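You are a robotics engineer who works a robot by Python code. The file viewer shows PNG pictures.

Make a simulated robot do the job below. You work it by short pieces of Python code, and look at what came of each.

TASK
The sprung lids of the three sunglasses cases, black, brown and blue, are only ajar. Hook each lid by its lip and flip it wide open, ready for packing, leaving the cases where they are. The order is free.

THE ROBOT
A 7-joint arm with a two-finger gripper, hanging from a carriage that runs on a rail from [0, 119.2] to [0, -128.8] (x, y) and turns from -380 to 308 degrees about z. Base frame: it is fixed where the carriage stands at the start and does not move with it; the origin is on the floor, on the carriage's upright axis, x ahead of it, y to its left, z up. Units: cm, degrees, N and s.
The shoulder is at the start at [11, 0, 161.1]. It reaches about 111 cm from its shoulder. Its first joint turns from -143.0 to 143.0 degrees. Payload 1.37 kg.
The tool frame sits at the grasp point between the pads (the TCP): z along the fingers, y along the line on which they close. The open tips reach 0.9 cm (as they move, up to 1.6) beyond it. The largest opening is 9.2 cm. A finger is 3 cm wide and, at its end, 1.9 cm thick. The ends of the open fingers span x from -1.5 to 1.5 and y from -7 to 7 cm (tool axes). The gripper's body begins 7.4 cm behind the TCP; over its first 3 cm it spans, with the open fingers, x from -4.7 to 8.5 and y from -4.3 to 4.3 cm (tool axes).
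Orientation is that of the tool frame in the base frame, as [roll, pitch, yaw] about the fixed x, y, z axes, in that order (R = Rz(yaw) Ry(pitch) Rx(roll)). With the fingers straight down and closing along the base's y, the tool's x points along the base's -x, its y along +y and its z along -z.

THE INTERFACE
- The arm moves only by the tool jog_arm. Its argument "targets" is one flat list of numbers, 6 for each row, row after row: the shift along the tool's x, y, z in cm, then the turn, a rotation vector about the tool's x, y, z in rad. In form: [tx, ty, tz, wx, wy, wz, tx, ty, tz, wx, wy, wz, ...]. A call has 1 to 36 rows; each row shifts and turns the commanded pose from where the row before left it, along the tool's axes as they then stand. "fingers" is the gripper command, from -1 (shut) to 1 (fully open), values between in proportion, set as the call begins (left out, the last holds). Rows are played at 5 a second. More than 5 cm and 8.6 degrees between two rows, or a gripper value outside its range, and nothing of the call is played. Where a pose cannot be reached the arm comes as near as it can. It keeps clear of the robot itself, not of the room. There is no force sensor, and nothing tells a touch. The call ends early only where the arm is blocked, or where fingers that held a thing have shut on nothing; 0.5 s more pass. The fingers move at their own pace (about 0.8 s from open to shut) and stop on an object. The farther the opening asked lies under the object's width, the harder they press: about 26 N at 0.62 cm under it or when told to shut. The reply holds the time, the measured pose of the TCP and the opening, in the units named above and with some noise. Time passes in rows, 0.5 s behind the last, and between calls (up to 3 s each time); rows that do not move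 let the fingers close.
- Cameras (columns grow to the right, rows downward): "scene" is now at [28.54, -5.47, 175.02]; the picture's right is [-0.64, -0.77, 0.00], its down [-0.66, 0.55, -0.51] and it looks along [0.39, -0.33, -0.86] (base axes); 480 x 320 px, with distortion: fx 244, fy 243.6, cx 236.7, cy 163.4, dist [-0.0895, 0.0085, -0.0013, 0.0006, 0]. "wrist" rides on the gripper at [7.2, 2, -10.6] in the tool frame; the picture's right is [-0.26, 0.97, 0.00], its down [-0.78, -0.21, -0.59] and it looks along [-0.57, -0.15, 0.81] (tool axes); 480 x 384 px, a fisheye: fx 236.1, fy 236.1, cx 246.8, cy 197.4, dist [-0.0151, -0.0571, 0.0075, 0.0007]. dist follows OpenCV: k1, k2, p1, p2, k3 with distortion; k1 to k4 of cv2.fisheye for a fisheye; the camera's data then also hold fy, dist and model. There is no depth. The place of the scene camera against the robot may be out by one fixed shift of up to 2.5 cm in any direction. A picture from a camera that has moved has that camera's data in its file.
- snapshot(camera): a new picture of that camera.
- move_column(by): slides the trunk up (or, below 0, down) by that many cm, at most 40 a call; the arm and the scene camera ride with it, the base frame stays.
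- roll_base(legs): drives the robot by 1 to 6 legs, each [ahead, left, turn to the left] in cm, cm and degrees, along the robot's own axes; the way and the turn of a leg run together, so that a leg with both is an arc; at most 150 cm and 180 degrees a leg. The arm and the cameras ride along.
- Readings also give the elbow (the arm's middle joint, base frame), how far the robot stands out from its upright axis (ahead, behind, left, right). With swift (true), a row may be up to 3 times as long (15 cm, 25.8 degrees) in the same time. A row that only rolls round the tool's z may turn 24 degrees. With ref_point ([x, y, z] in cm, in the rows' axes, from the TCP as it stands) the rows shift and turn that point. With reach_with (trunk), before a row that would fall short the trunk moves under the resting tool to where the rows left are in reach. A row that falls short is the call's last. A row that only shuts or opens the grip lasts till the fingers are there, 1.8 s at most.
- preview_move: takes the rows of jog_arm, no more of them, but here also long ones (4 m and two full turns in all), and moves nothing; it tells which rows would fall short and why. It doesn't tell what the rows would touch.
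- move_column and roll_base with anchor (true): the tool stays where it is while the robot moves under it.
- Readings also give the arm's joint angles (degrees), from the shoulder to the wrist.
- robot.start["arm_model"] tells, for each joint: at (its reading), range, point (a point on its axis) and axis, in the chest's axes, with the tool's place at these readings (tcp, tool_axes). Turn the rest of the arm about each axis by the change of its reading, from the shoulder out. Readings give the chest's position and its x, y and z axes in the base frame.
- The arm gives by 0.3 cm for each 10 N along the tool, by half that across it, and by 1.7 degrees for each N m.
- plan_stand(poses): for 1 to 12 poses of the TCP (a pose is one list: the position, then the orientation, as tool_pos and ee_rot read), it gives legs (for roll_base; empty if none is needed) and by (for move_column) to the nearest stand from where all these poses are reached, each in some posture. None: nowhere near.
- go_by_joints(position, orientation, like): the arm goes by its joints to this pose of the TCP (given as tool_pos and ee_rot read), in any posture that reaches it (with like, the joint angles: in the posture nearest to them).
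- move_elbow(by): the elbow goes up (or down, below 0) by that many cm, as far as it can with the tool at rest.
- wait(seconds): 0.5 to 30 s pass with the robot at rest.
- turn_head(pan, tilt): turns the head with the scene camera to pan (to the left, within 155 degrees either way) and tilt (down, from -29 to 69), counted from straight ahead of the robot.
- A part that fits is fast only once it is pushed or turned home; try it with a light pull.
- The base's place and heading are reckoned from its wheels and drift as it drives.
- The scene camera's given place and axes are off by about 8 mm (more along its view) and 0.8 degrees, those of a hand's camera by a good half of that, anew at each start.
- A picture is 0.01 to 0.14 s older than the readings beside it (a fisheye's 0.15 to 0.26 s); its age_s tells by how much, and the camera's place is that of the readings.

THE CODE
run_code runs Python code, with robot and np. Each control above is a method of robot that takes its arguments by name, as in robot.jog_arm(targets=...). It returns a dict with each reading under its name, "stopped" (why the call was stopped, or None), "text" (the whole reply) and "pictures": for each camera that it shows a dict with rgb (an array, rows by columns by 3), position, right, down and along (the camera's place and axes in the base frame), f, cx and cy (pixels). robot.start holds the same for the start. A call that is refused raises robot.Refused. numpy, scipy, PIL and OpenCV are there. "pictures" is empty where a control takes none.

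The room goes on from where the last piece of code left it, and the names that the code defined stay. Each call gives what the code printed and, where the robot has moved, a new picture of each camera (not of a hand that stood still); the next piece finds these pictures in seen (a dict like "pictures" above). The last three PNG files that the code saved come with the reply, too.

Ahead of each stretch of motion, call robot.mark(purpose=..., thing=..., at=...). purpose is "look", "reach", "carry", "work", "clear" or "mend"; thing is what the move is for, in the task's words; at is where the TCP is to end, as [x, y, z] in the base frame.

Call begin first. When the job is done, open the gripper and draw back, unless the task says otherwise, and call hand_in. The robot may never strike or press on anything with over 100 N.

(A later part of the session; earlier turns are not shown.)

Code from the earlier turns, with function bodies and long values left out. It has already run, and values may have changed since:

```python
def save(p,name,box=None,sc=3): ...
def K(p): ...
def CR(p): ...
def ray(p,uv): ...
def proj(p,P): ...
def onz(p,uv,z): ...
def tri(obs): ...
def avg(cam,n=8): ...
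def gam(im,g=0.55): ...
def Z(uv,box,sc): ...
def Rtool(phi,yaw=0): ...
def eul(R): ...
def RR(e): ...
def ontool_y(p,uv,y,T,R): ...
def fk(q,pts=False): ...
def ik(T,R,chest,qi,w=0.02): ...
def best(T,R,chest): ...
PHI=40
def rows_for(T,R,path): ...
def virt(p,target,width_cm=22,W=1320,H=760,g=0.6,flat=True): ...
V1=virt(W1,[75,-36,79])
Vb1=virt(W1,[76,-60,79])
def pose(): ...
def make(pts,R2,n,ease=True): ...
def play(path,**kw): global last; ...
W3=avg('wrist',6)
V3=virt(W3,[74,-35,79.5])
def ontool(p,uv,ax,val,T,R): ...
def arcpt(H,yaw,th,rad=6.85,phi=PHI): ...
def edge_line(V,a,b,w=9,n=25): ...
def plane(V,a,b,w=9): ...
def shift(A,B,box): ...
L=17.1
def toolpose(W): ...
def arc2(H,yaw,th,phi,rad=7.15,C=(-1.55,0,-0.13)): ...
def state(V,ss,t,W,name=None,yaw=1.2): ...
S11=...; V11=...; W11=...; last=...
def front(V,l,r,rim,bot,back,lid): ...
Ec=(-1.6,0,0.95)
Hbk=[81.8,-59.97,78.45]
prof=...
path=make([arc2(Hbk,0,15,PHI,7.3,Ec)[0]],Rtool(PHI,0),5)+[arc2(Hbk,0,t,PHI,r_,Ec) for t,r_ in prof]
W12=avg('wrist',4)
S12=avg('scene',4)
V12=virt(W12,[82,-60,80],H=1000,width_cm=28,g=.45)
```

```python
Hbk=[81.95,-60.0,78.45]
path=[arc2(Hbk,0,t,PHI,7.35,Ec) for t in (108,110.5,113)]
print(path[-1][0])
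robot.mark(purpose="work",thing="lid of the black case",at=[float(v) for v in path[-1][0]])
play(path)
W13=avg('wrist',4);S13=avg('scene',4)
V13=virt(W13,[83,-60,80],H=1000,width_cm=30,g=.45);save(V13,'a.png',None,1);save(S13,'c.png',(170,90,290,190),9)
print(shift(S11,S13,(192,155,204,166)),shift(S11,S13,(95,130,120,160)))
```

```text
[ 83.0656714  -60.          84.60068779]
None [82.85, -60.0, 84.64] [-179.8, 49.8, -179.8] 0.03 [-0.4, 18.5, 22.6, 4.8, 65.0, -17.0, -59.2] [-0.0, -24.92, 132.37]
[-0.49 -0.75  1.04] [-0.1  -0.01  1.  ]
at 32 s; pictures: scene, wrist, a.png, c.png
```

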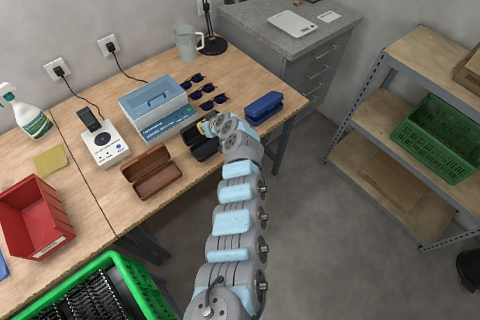

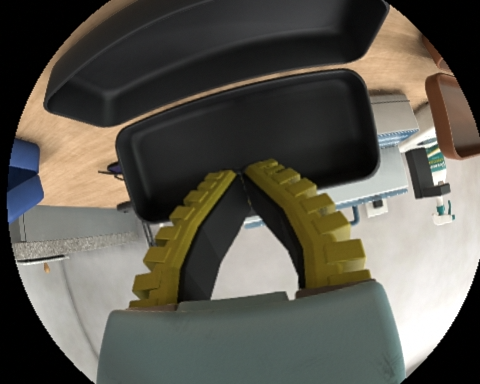

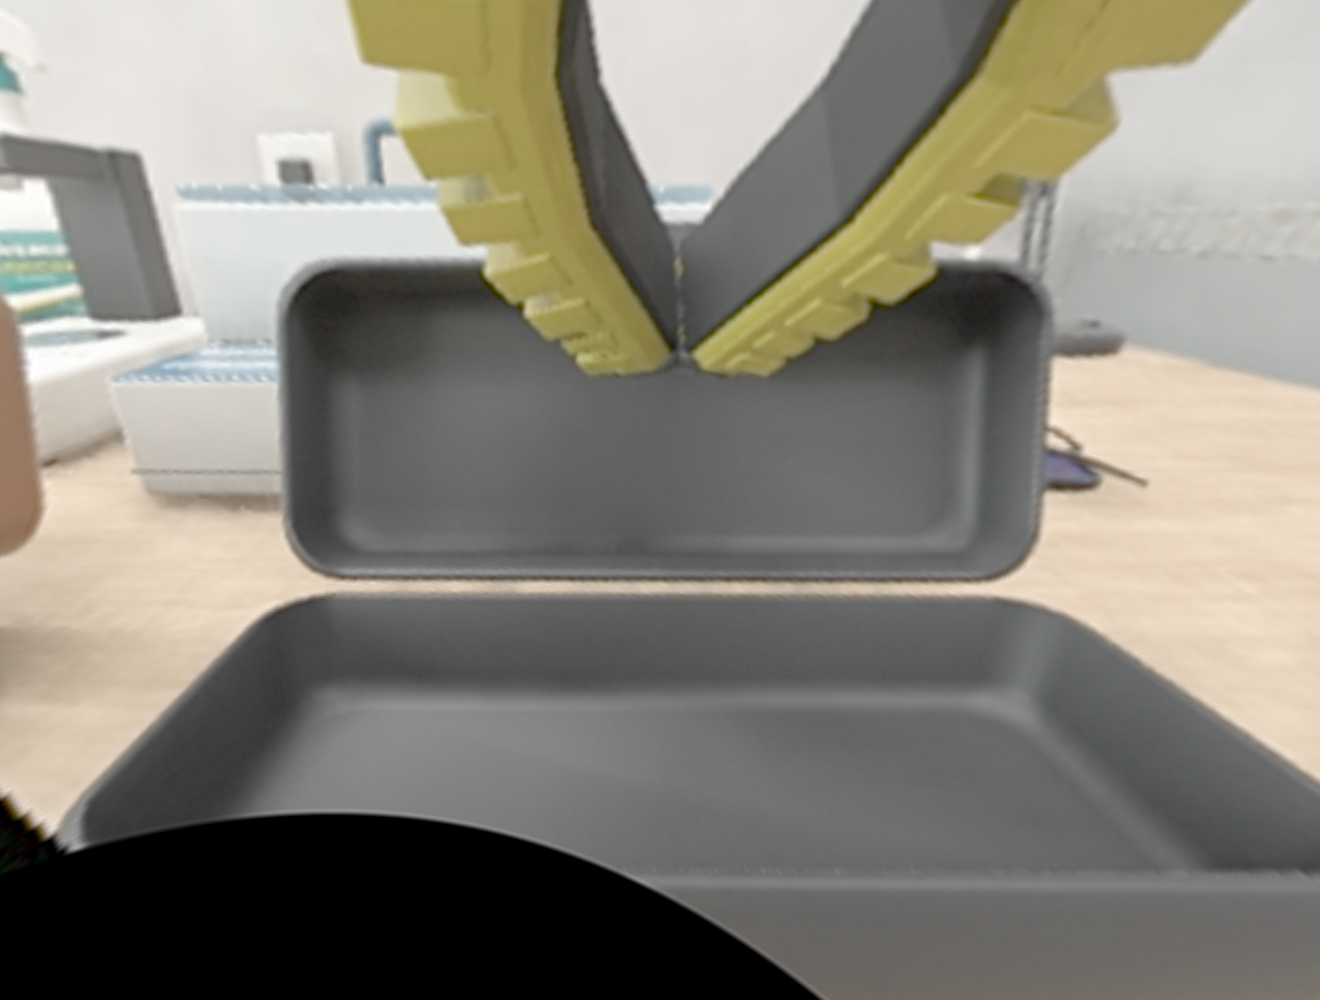

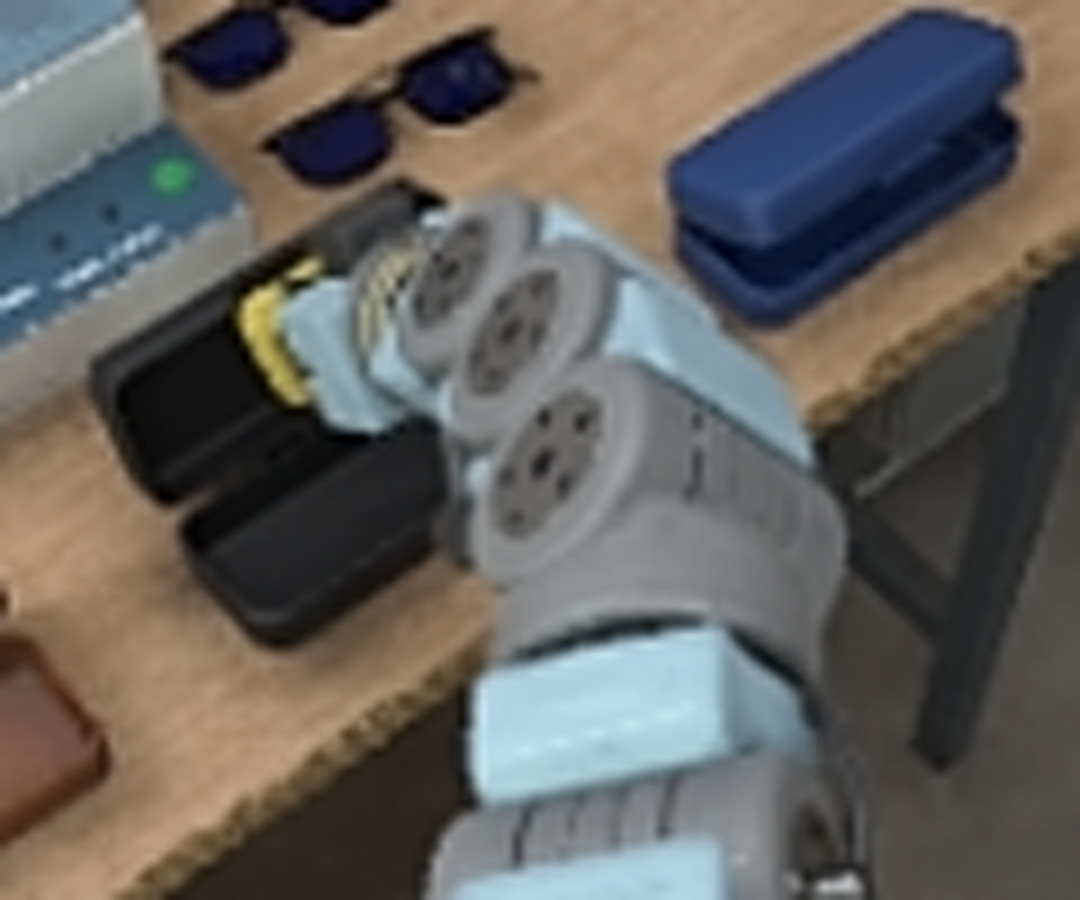

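```python
state(V13,[((90,795),(245,628)),((1095,628),(1305,776)),((278,335),(282,520)),((1053,335),(1042,520))],((335,272),(460,272),(350,577),(960,579),(350,594),(960,597),(760,893),(1200,893)),W13,'b.png',yaw=0.2)
```

```text
base dir [-0.995  0.013  0.099] tilt 5.7 lid 109.8 between 104.2
  lid front edge [ 84.64 -60.04  84.85] lid back [ 82.27 -60.04  78.29] base back [ 82.02 -60.01  78.14] front [ 74.85 -59.92  78.85] edge in tool [-1.46 -0.01  1.11]
at 32 s; pictures: b.png
```

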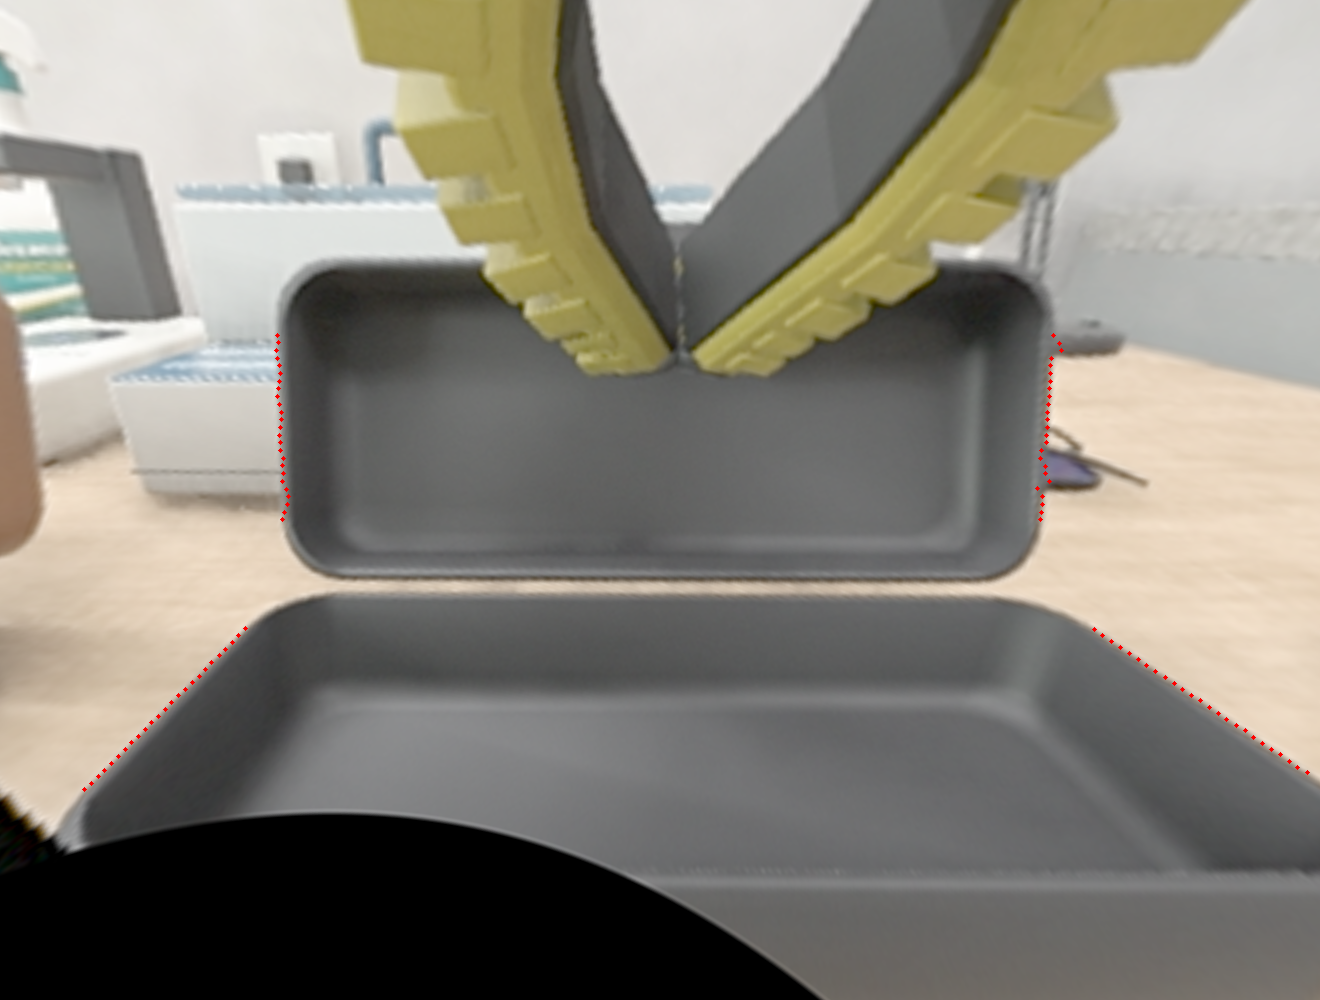

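```python
bx=(120,90,290,230)
pb=onz(S11,Z((682,372),bx,7),81.3);pu=onz(S11,Z((1055,131),bx,7),81.3);print(pb,pu,pu-pb)
yb=float(-59.97+(pu-pb)[1])
robot.mark(purpose="clear",thing="lid of the black case",at=[69.5,-60,80.7])
Rr=Rtool(PHI,0)
path=[(np.array(p),Rr) for p in ([82.5,-60,84.75],[82.1,-60,84.85],[81.4,-60,84.85],[79.9,-60,84.65],[77.7,-60,84.1],[75.2,-60,83.25],[72.8,-60,82.25],[70.8,-60,81.35],[69.5,-60,80.7])]
ok=play(path)
if ok:
    robot.mark(purpose="reach",thing="lip of the blue case's lid",at=[69.5,yb,80.7])
    last=robot.roll_base(legs=[[0,float(yb-last['tool_pos'][1]),0]]);print(last['text'])
    W14=avg('wrist',6);S14=avg('scene',4)
    V14=virt(W14,[75,yb,79.5],g=.45);save(V14,'a.png',None,1);save(S14,'c.png',(100,90,290,230),7)
```

```text
[ 73.28223324 -58.39766098  81.3       ] [ 72.99310206 -85.48733079  81.3       ] [ -0.28913118 -27.0896698    0.        ]
None [69.64, -59.88, 80.46] [179.6, 50.2, 179.5] 0.03 [1.5, 6.4, 29.8, 14.3, 84.6, -16.3, -40.5] [0.02, -24.92, 132.39]
t: 36.7
tool_pos: [69.68, -86.69, 80.41]
ee_rot: [179.6, 50.2, 179.5]
opening: 0.03
joint angles: [1.6, 6.4, 29.8, 14.3, 84.7, -16.3, -40.4]
elbow: [29.92, -76.76, 98.69]
trunk travel left (down, up): [-24.1, 34.0]
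robot x, y, heading: [-0.04, -51.74, -0.1]
stands out: [71.8, 14.0, 10.0, 41.5]
chest position: [-0.07, -51.72, 132.38]
chest axes: [[1.0, -0.0018, -0.0001], [0.0018, 1.0, -0.0001], [0.0001, 0.0001, 1.0]]
head pan, tilt: [-39.9, 59.4]
at 37 s; pictures: scene, wrist, a.png, c.png
```

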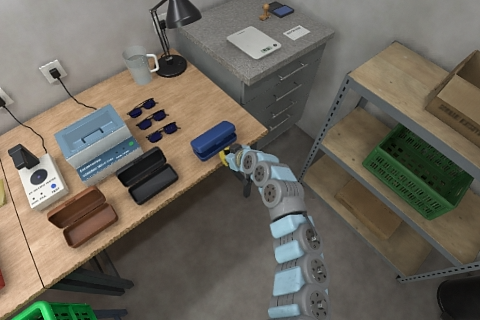

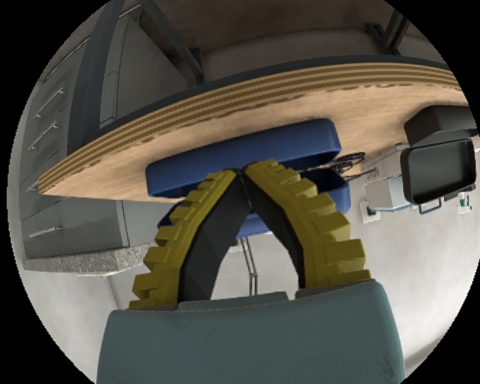

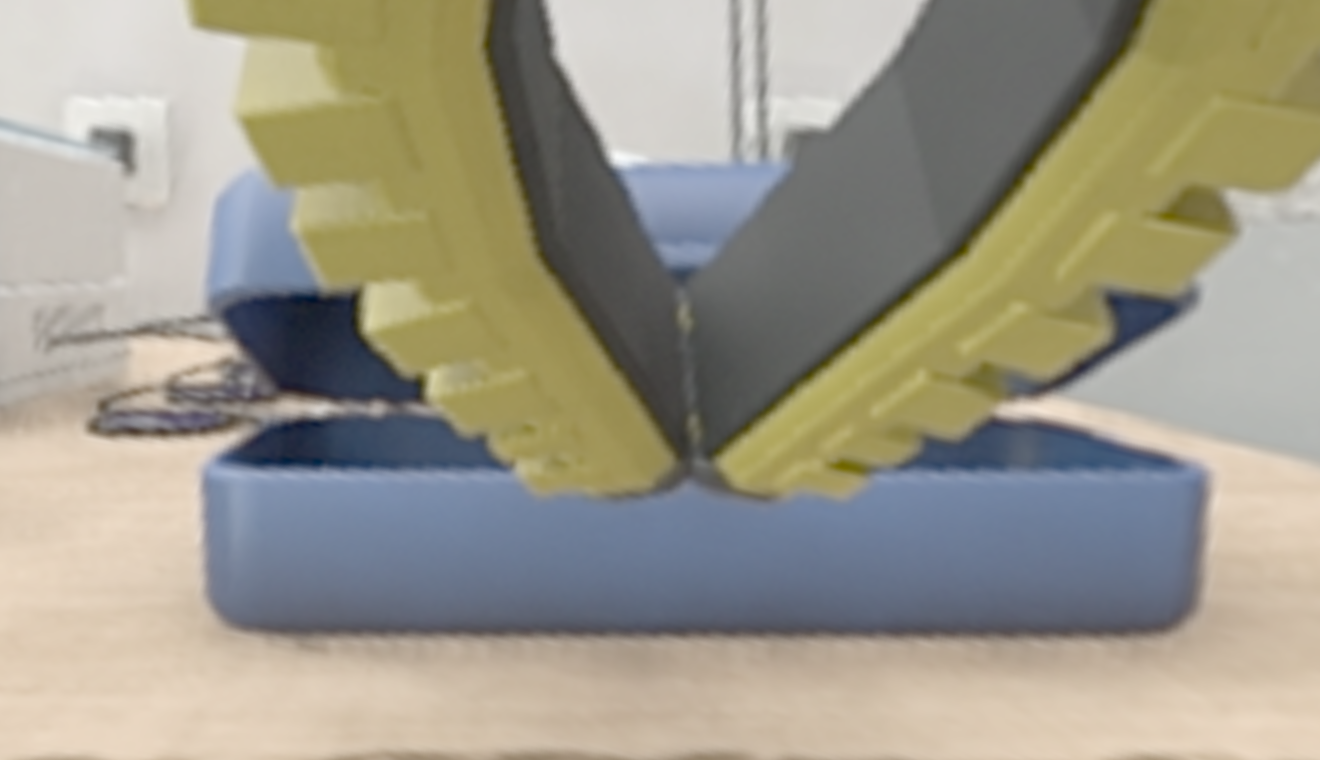

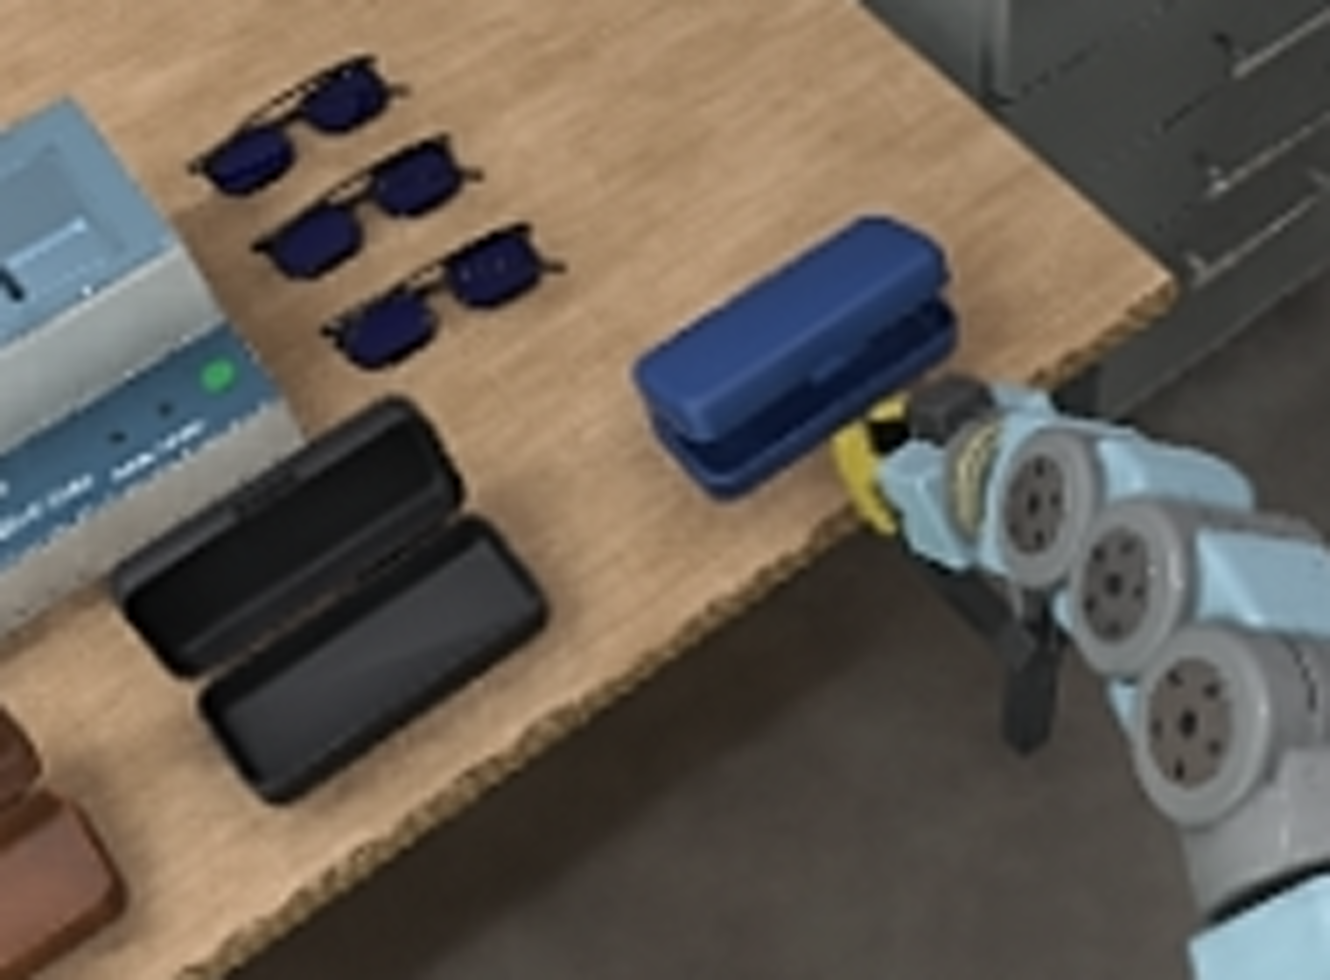

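```python
front(V14,((202,490),(206,570)),((1209,495),(1203,575)),((260,464),(480,466)),((270,630),(1130,632)),((320,416),(420,416)),((260,294),(340,293)))
```

```text
front x 74.22 yc -87.87 rim [ 74.22 -82.31  78.16] bot [ 74.22 -87.68  75.36] back [ 81.42 -81.35  77.97] lid [ 74.97 -81.1   80.92] yaw -0.5
at 37 s; pictures: none, as the robot has not moved
```

```python
Hbl=[81.7,-87.87,78.42]
path=make([[71.4,-87.6,80.0],arc2(Hbl,-.3,15,PHI,7.3,Ec)[0]],Rtool(PHI,-.3),5)+[arc2(Hbl,-.3,t,PHI,r_,Ec) for t,r_ in prof[:-2]+[(102,7.38),(106,7.35)]]
print(path[4][0],path[-1][0])
robot.mark(purpose="work",thing="lid of the blue case",at=[float(v) for v in path[-1][0]])
play(path)
W15=avg('wrist',4);S15=avg('scene',4)
V15=virt(W15,[82,-87.9,80],H=1000,width_cm=28,g=.45);save(V15,'a.png',None,1);save(S15,'c.png',(170,90,290,190),9)
print(shift(S14,S15,(192,155,204,166)),shift(S14,S15,(60,130,110,160)))
```

```text
[ 72.8926598  -87.82388445  79.69435615] [ 81.96972847 -87.87141231  84.87025059]
None [81.62, -87.89, 84.86] [-180.0, 50.2, 179.6] 0.03 [-0.6, 17.9, 23.7, 5.4, 66.9, -17.3, -58.4] [-0.07, -51.77, 132.37]
[-0.25  0.03  1.02] [-0.11  0.05  1.  ]
at 42 s; pictures: scene, wrist, a.png, c.png
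```

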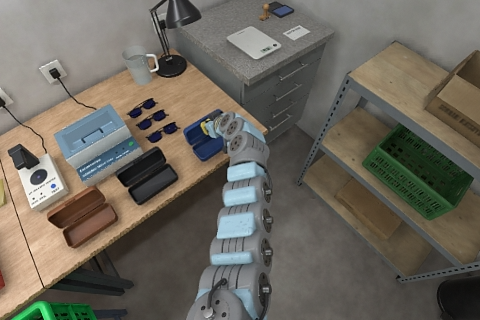

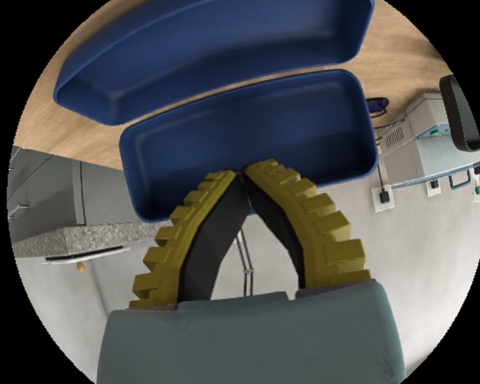

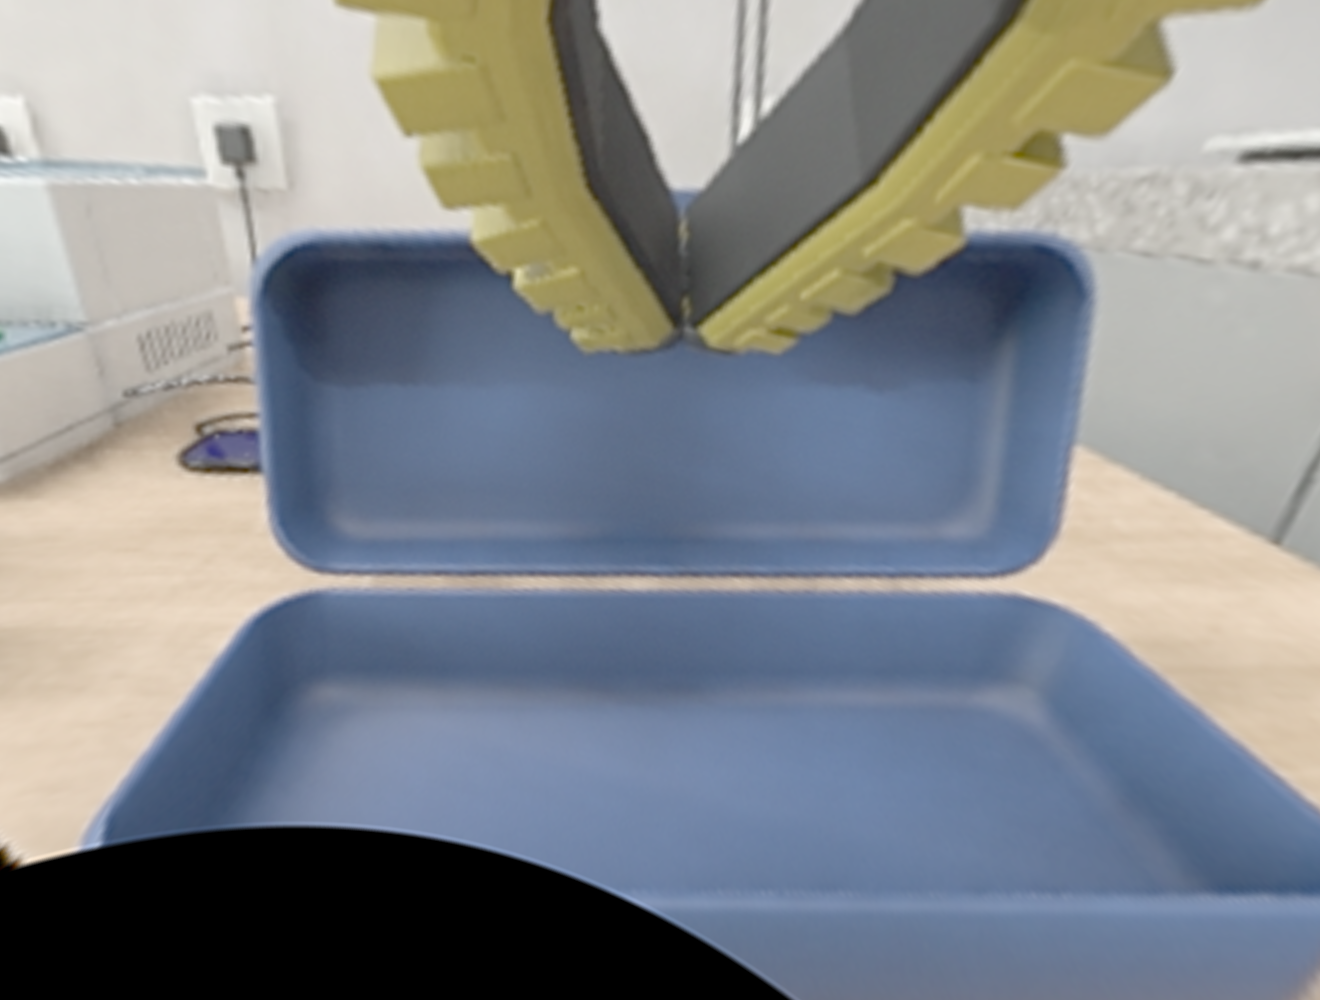

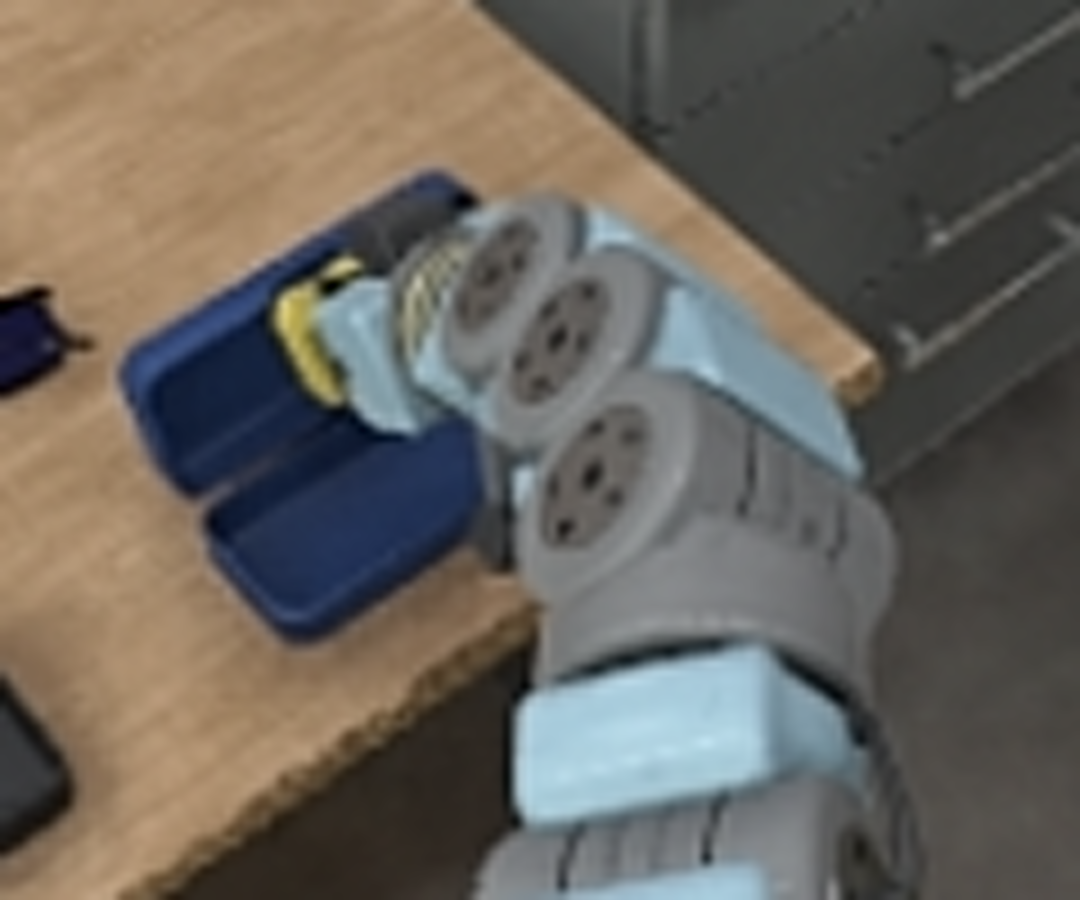

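```python
ss=[((105,808),(245,625)),((1105,628),(1305,797)),((253,310),(271,510)),((1097,315),(1064,510))]
state(V15,ss,((320,246),(440,246),(340,572),(980,576),(340,589),(980,593),(760,913),(1200,913)),W15,'b.png',yaw=0.5)
N=[plane(V15,a,b)[0] for a,b in ss];dl=np.cross(N[2],N[3]);dl*=np.sign(dl[2]);ang=np.degrees(np.arctan2(dl[2],-dl[0]))
if ang>103:
    robot.mark(purpose="clear",thing="lid of the blue case",at=[64,-87.9,92])
    Rr=Rtool(PHI,-.3)
    path=[(np.array([x,-87.9,z]),Rr) for x,z in ((80.2,85.0),(78,85.5),(75.3,86.5),(72.3,87.9),(69.3,89.3),(66.8,90.6),(65,91.5),(64,92))]
    print(robot.preview_move(targets=rows_for(*pose(),path))['text'])
    if play(path[:2]): play(path[2:],fingers=1)
    W16=avg('wrist',4);S16=avg('scene',6)
    V16=virt(W16,[80,-87.9,80],H=1000,width_cm=26,g=.45);save(V16,'a.png',None,1);save(S16,'c.png',(0,20,290,290),4)
```

```text
base dir [-1.     0.015  0.009] tilt 0.5 lid 105.2 between 104.7
  lid front edge [ 83.53 -88.13  85.03] lid back [ 81.7  -87.96  78.28] base back [ 81.47 -88.02  78.07] front [ 74.34 -87.92  78.14] edge in tool [-1.41 -0.19  1.29]
every row is in reach
None [78.09, -87.71, 85.46] [-179.8, 49.9, -179.9] 0.03 [-3.5, 13.9, 27.8, 8.9, 73.6, -18.4, -49.5] [-0.04, -51.76, 132.38]
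None [64.23, -88.08, 92.27] [179.8, 49.8, 179.2] 9.17 [25.6, 7.3, 29.1, 23.4, 77.5, -22.4, -21.5] [-0.05, -51.77, 132.39]
at 45 s; pictures: scene, wrist, b.png, a.png, c.png
```

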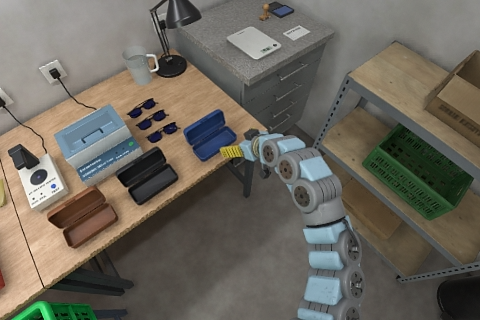

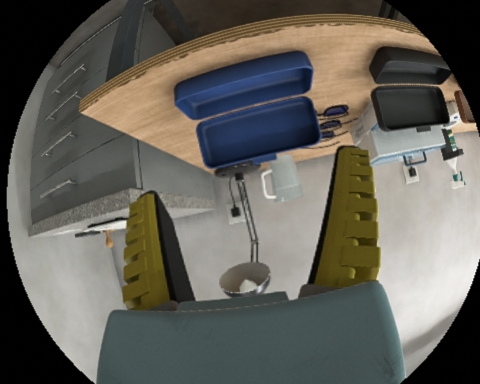

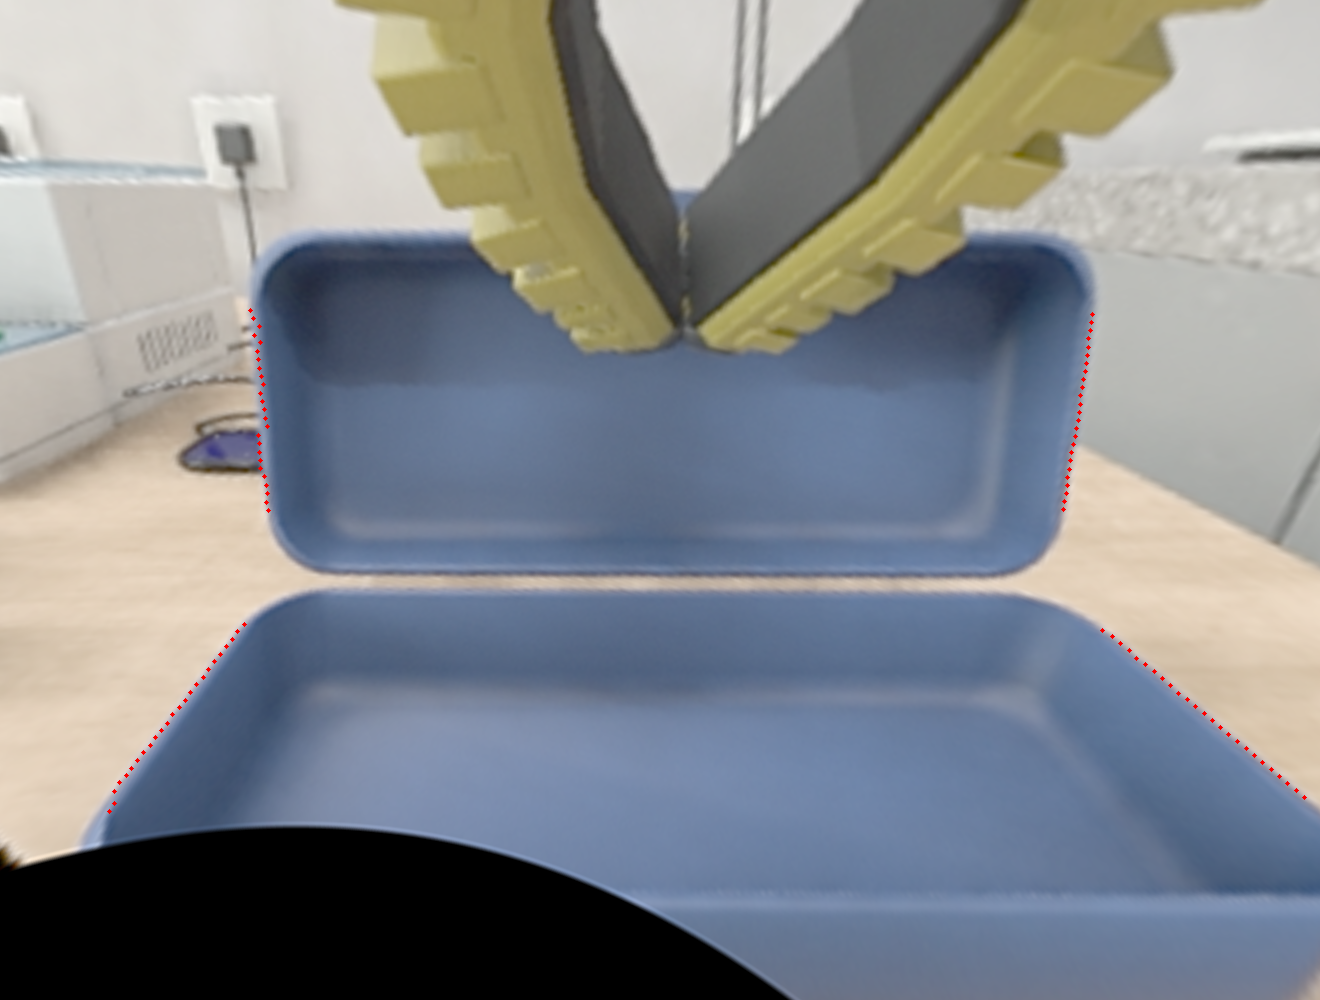

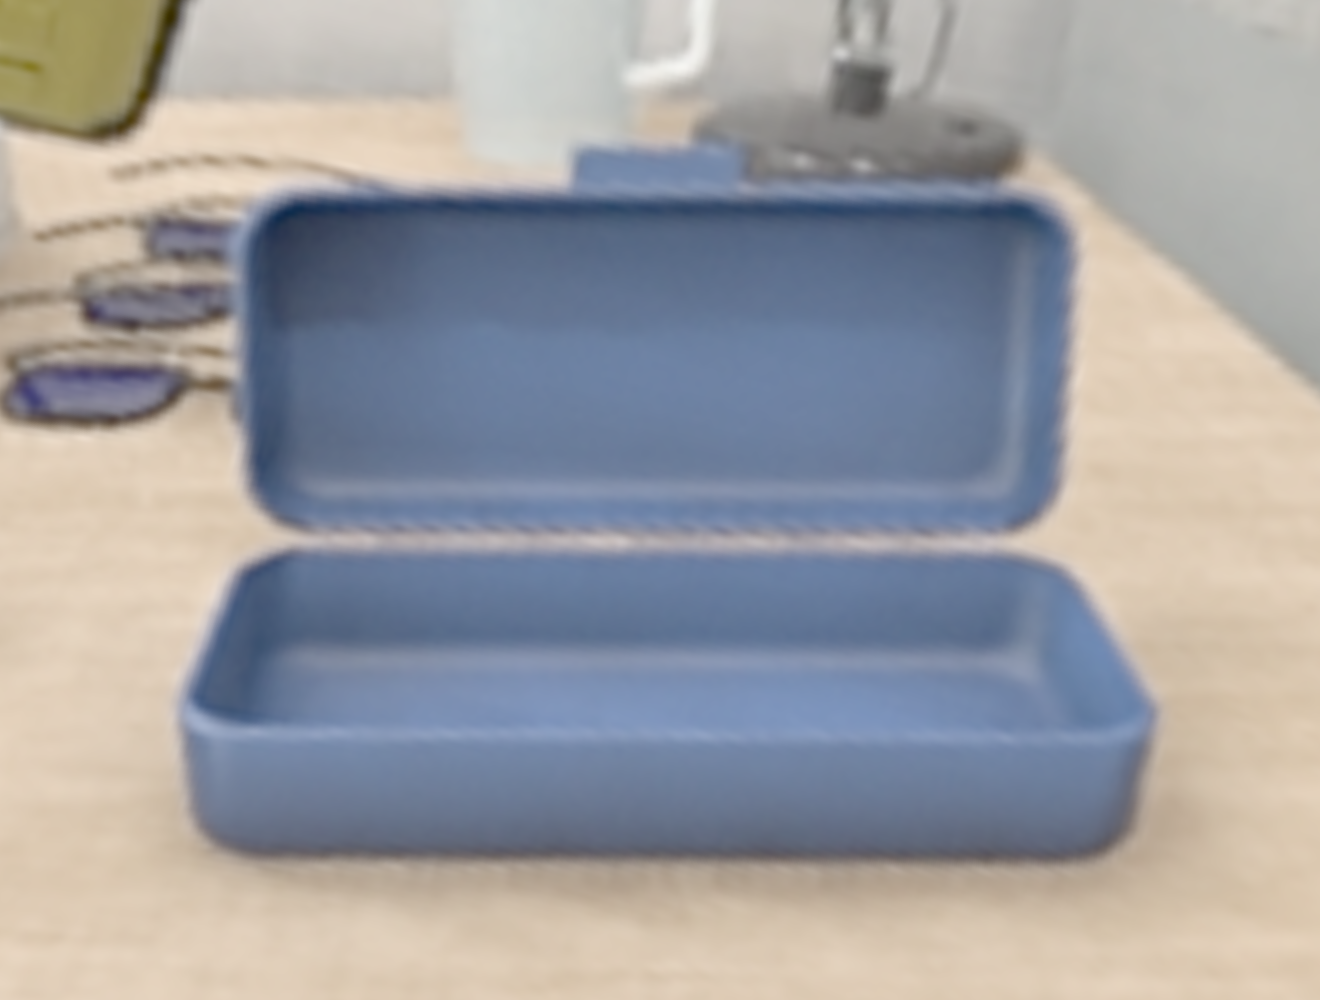

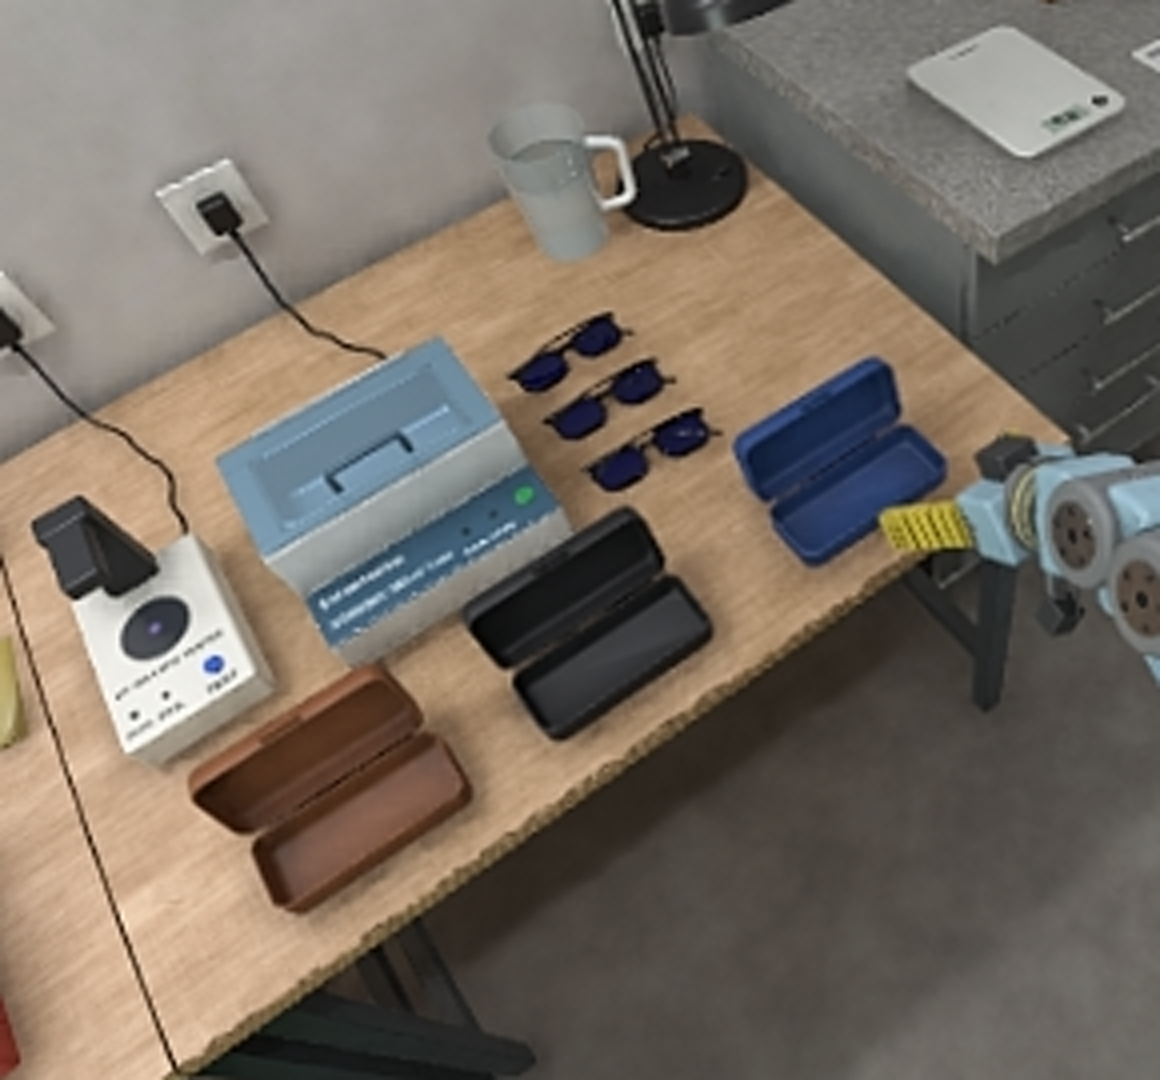

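Request:
hand_in()

```text
Handed in.
```

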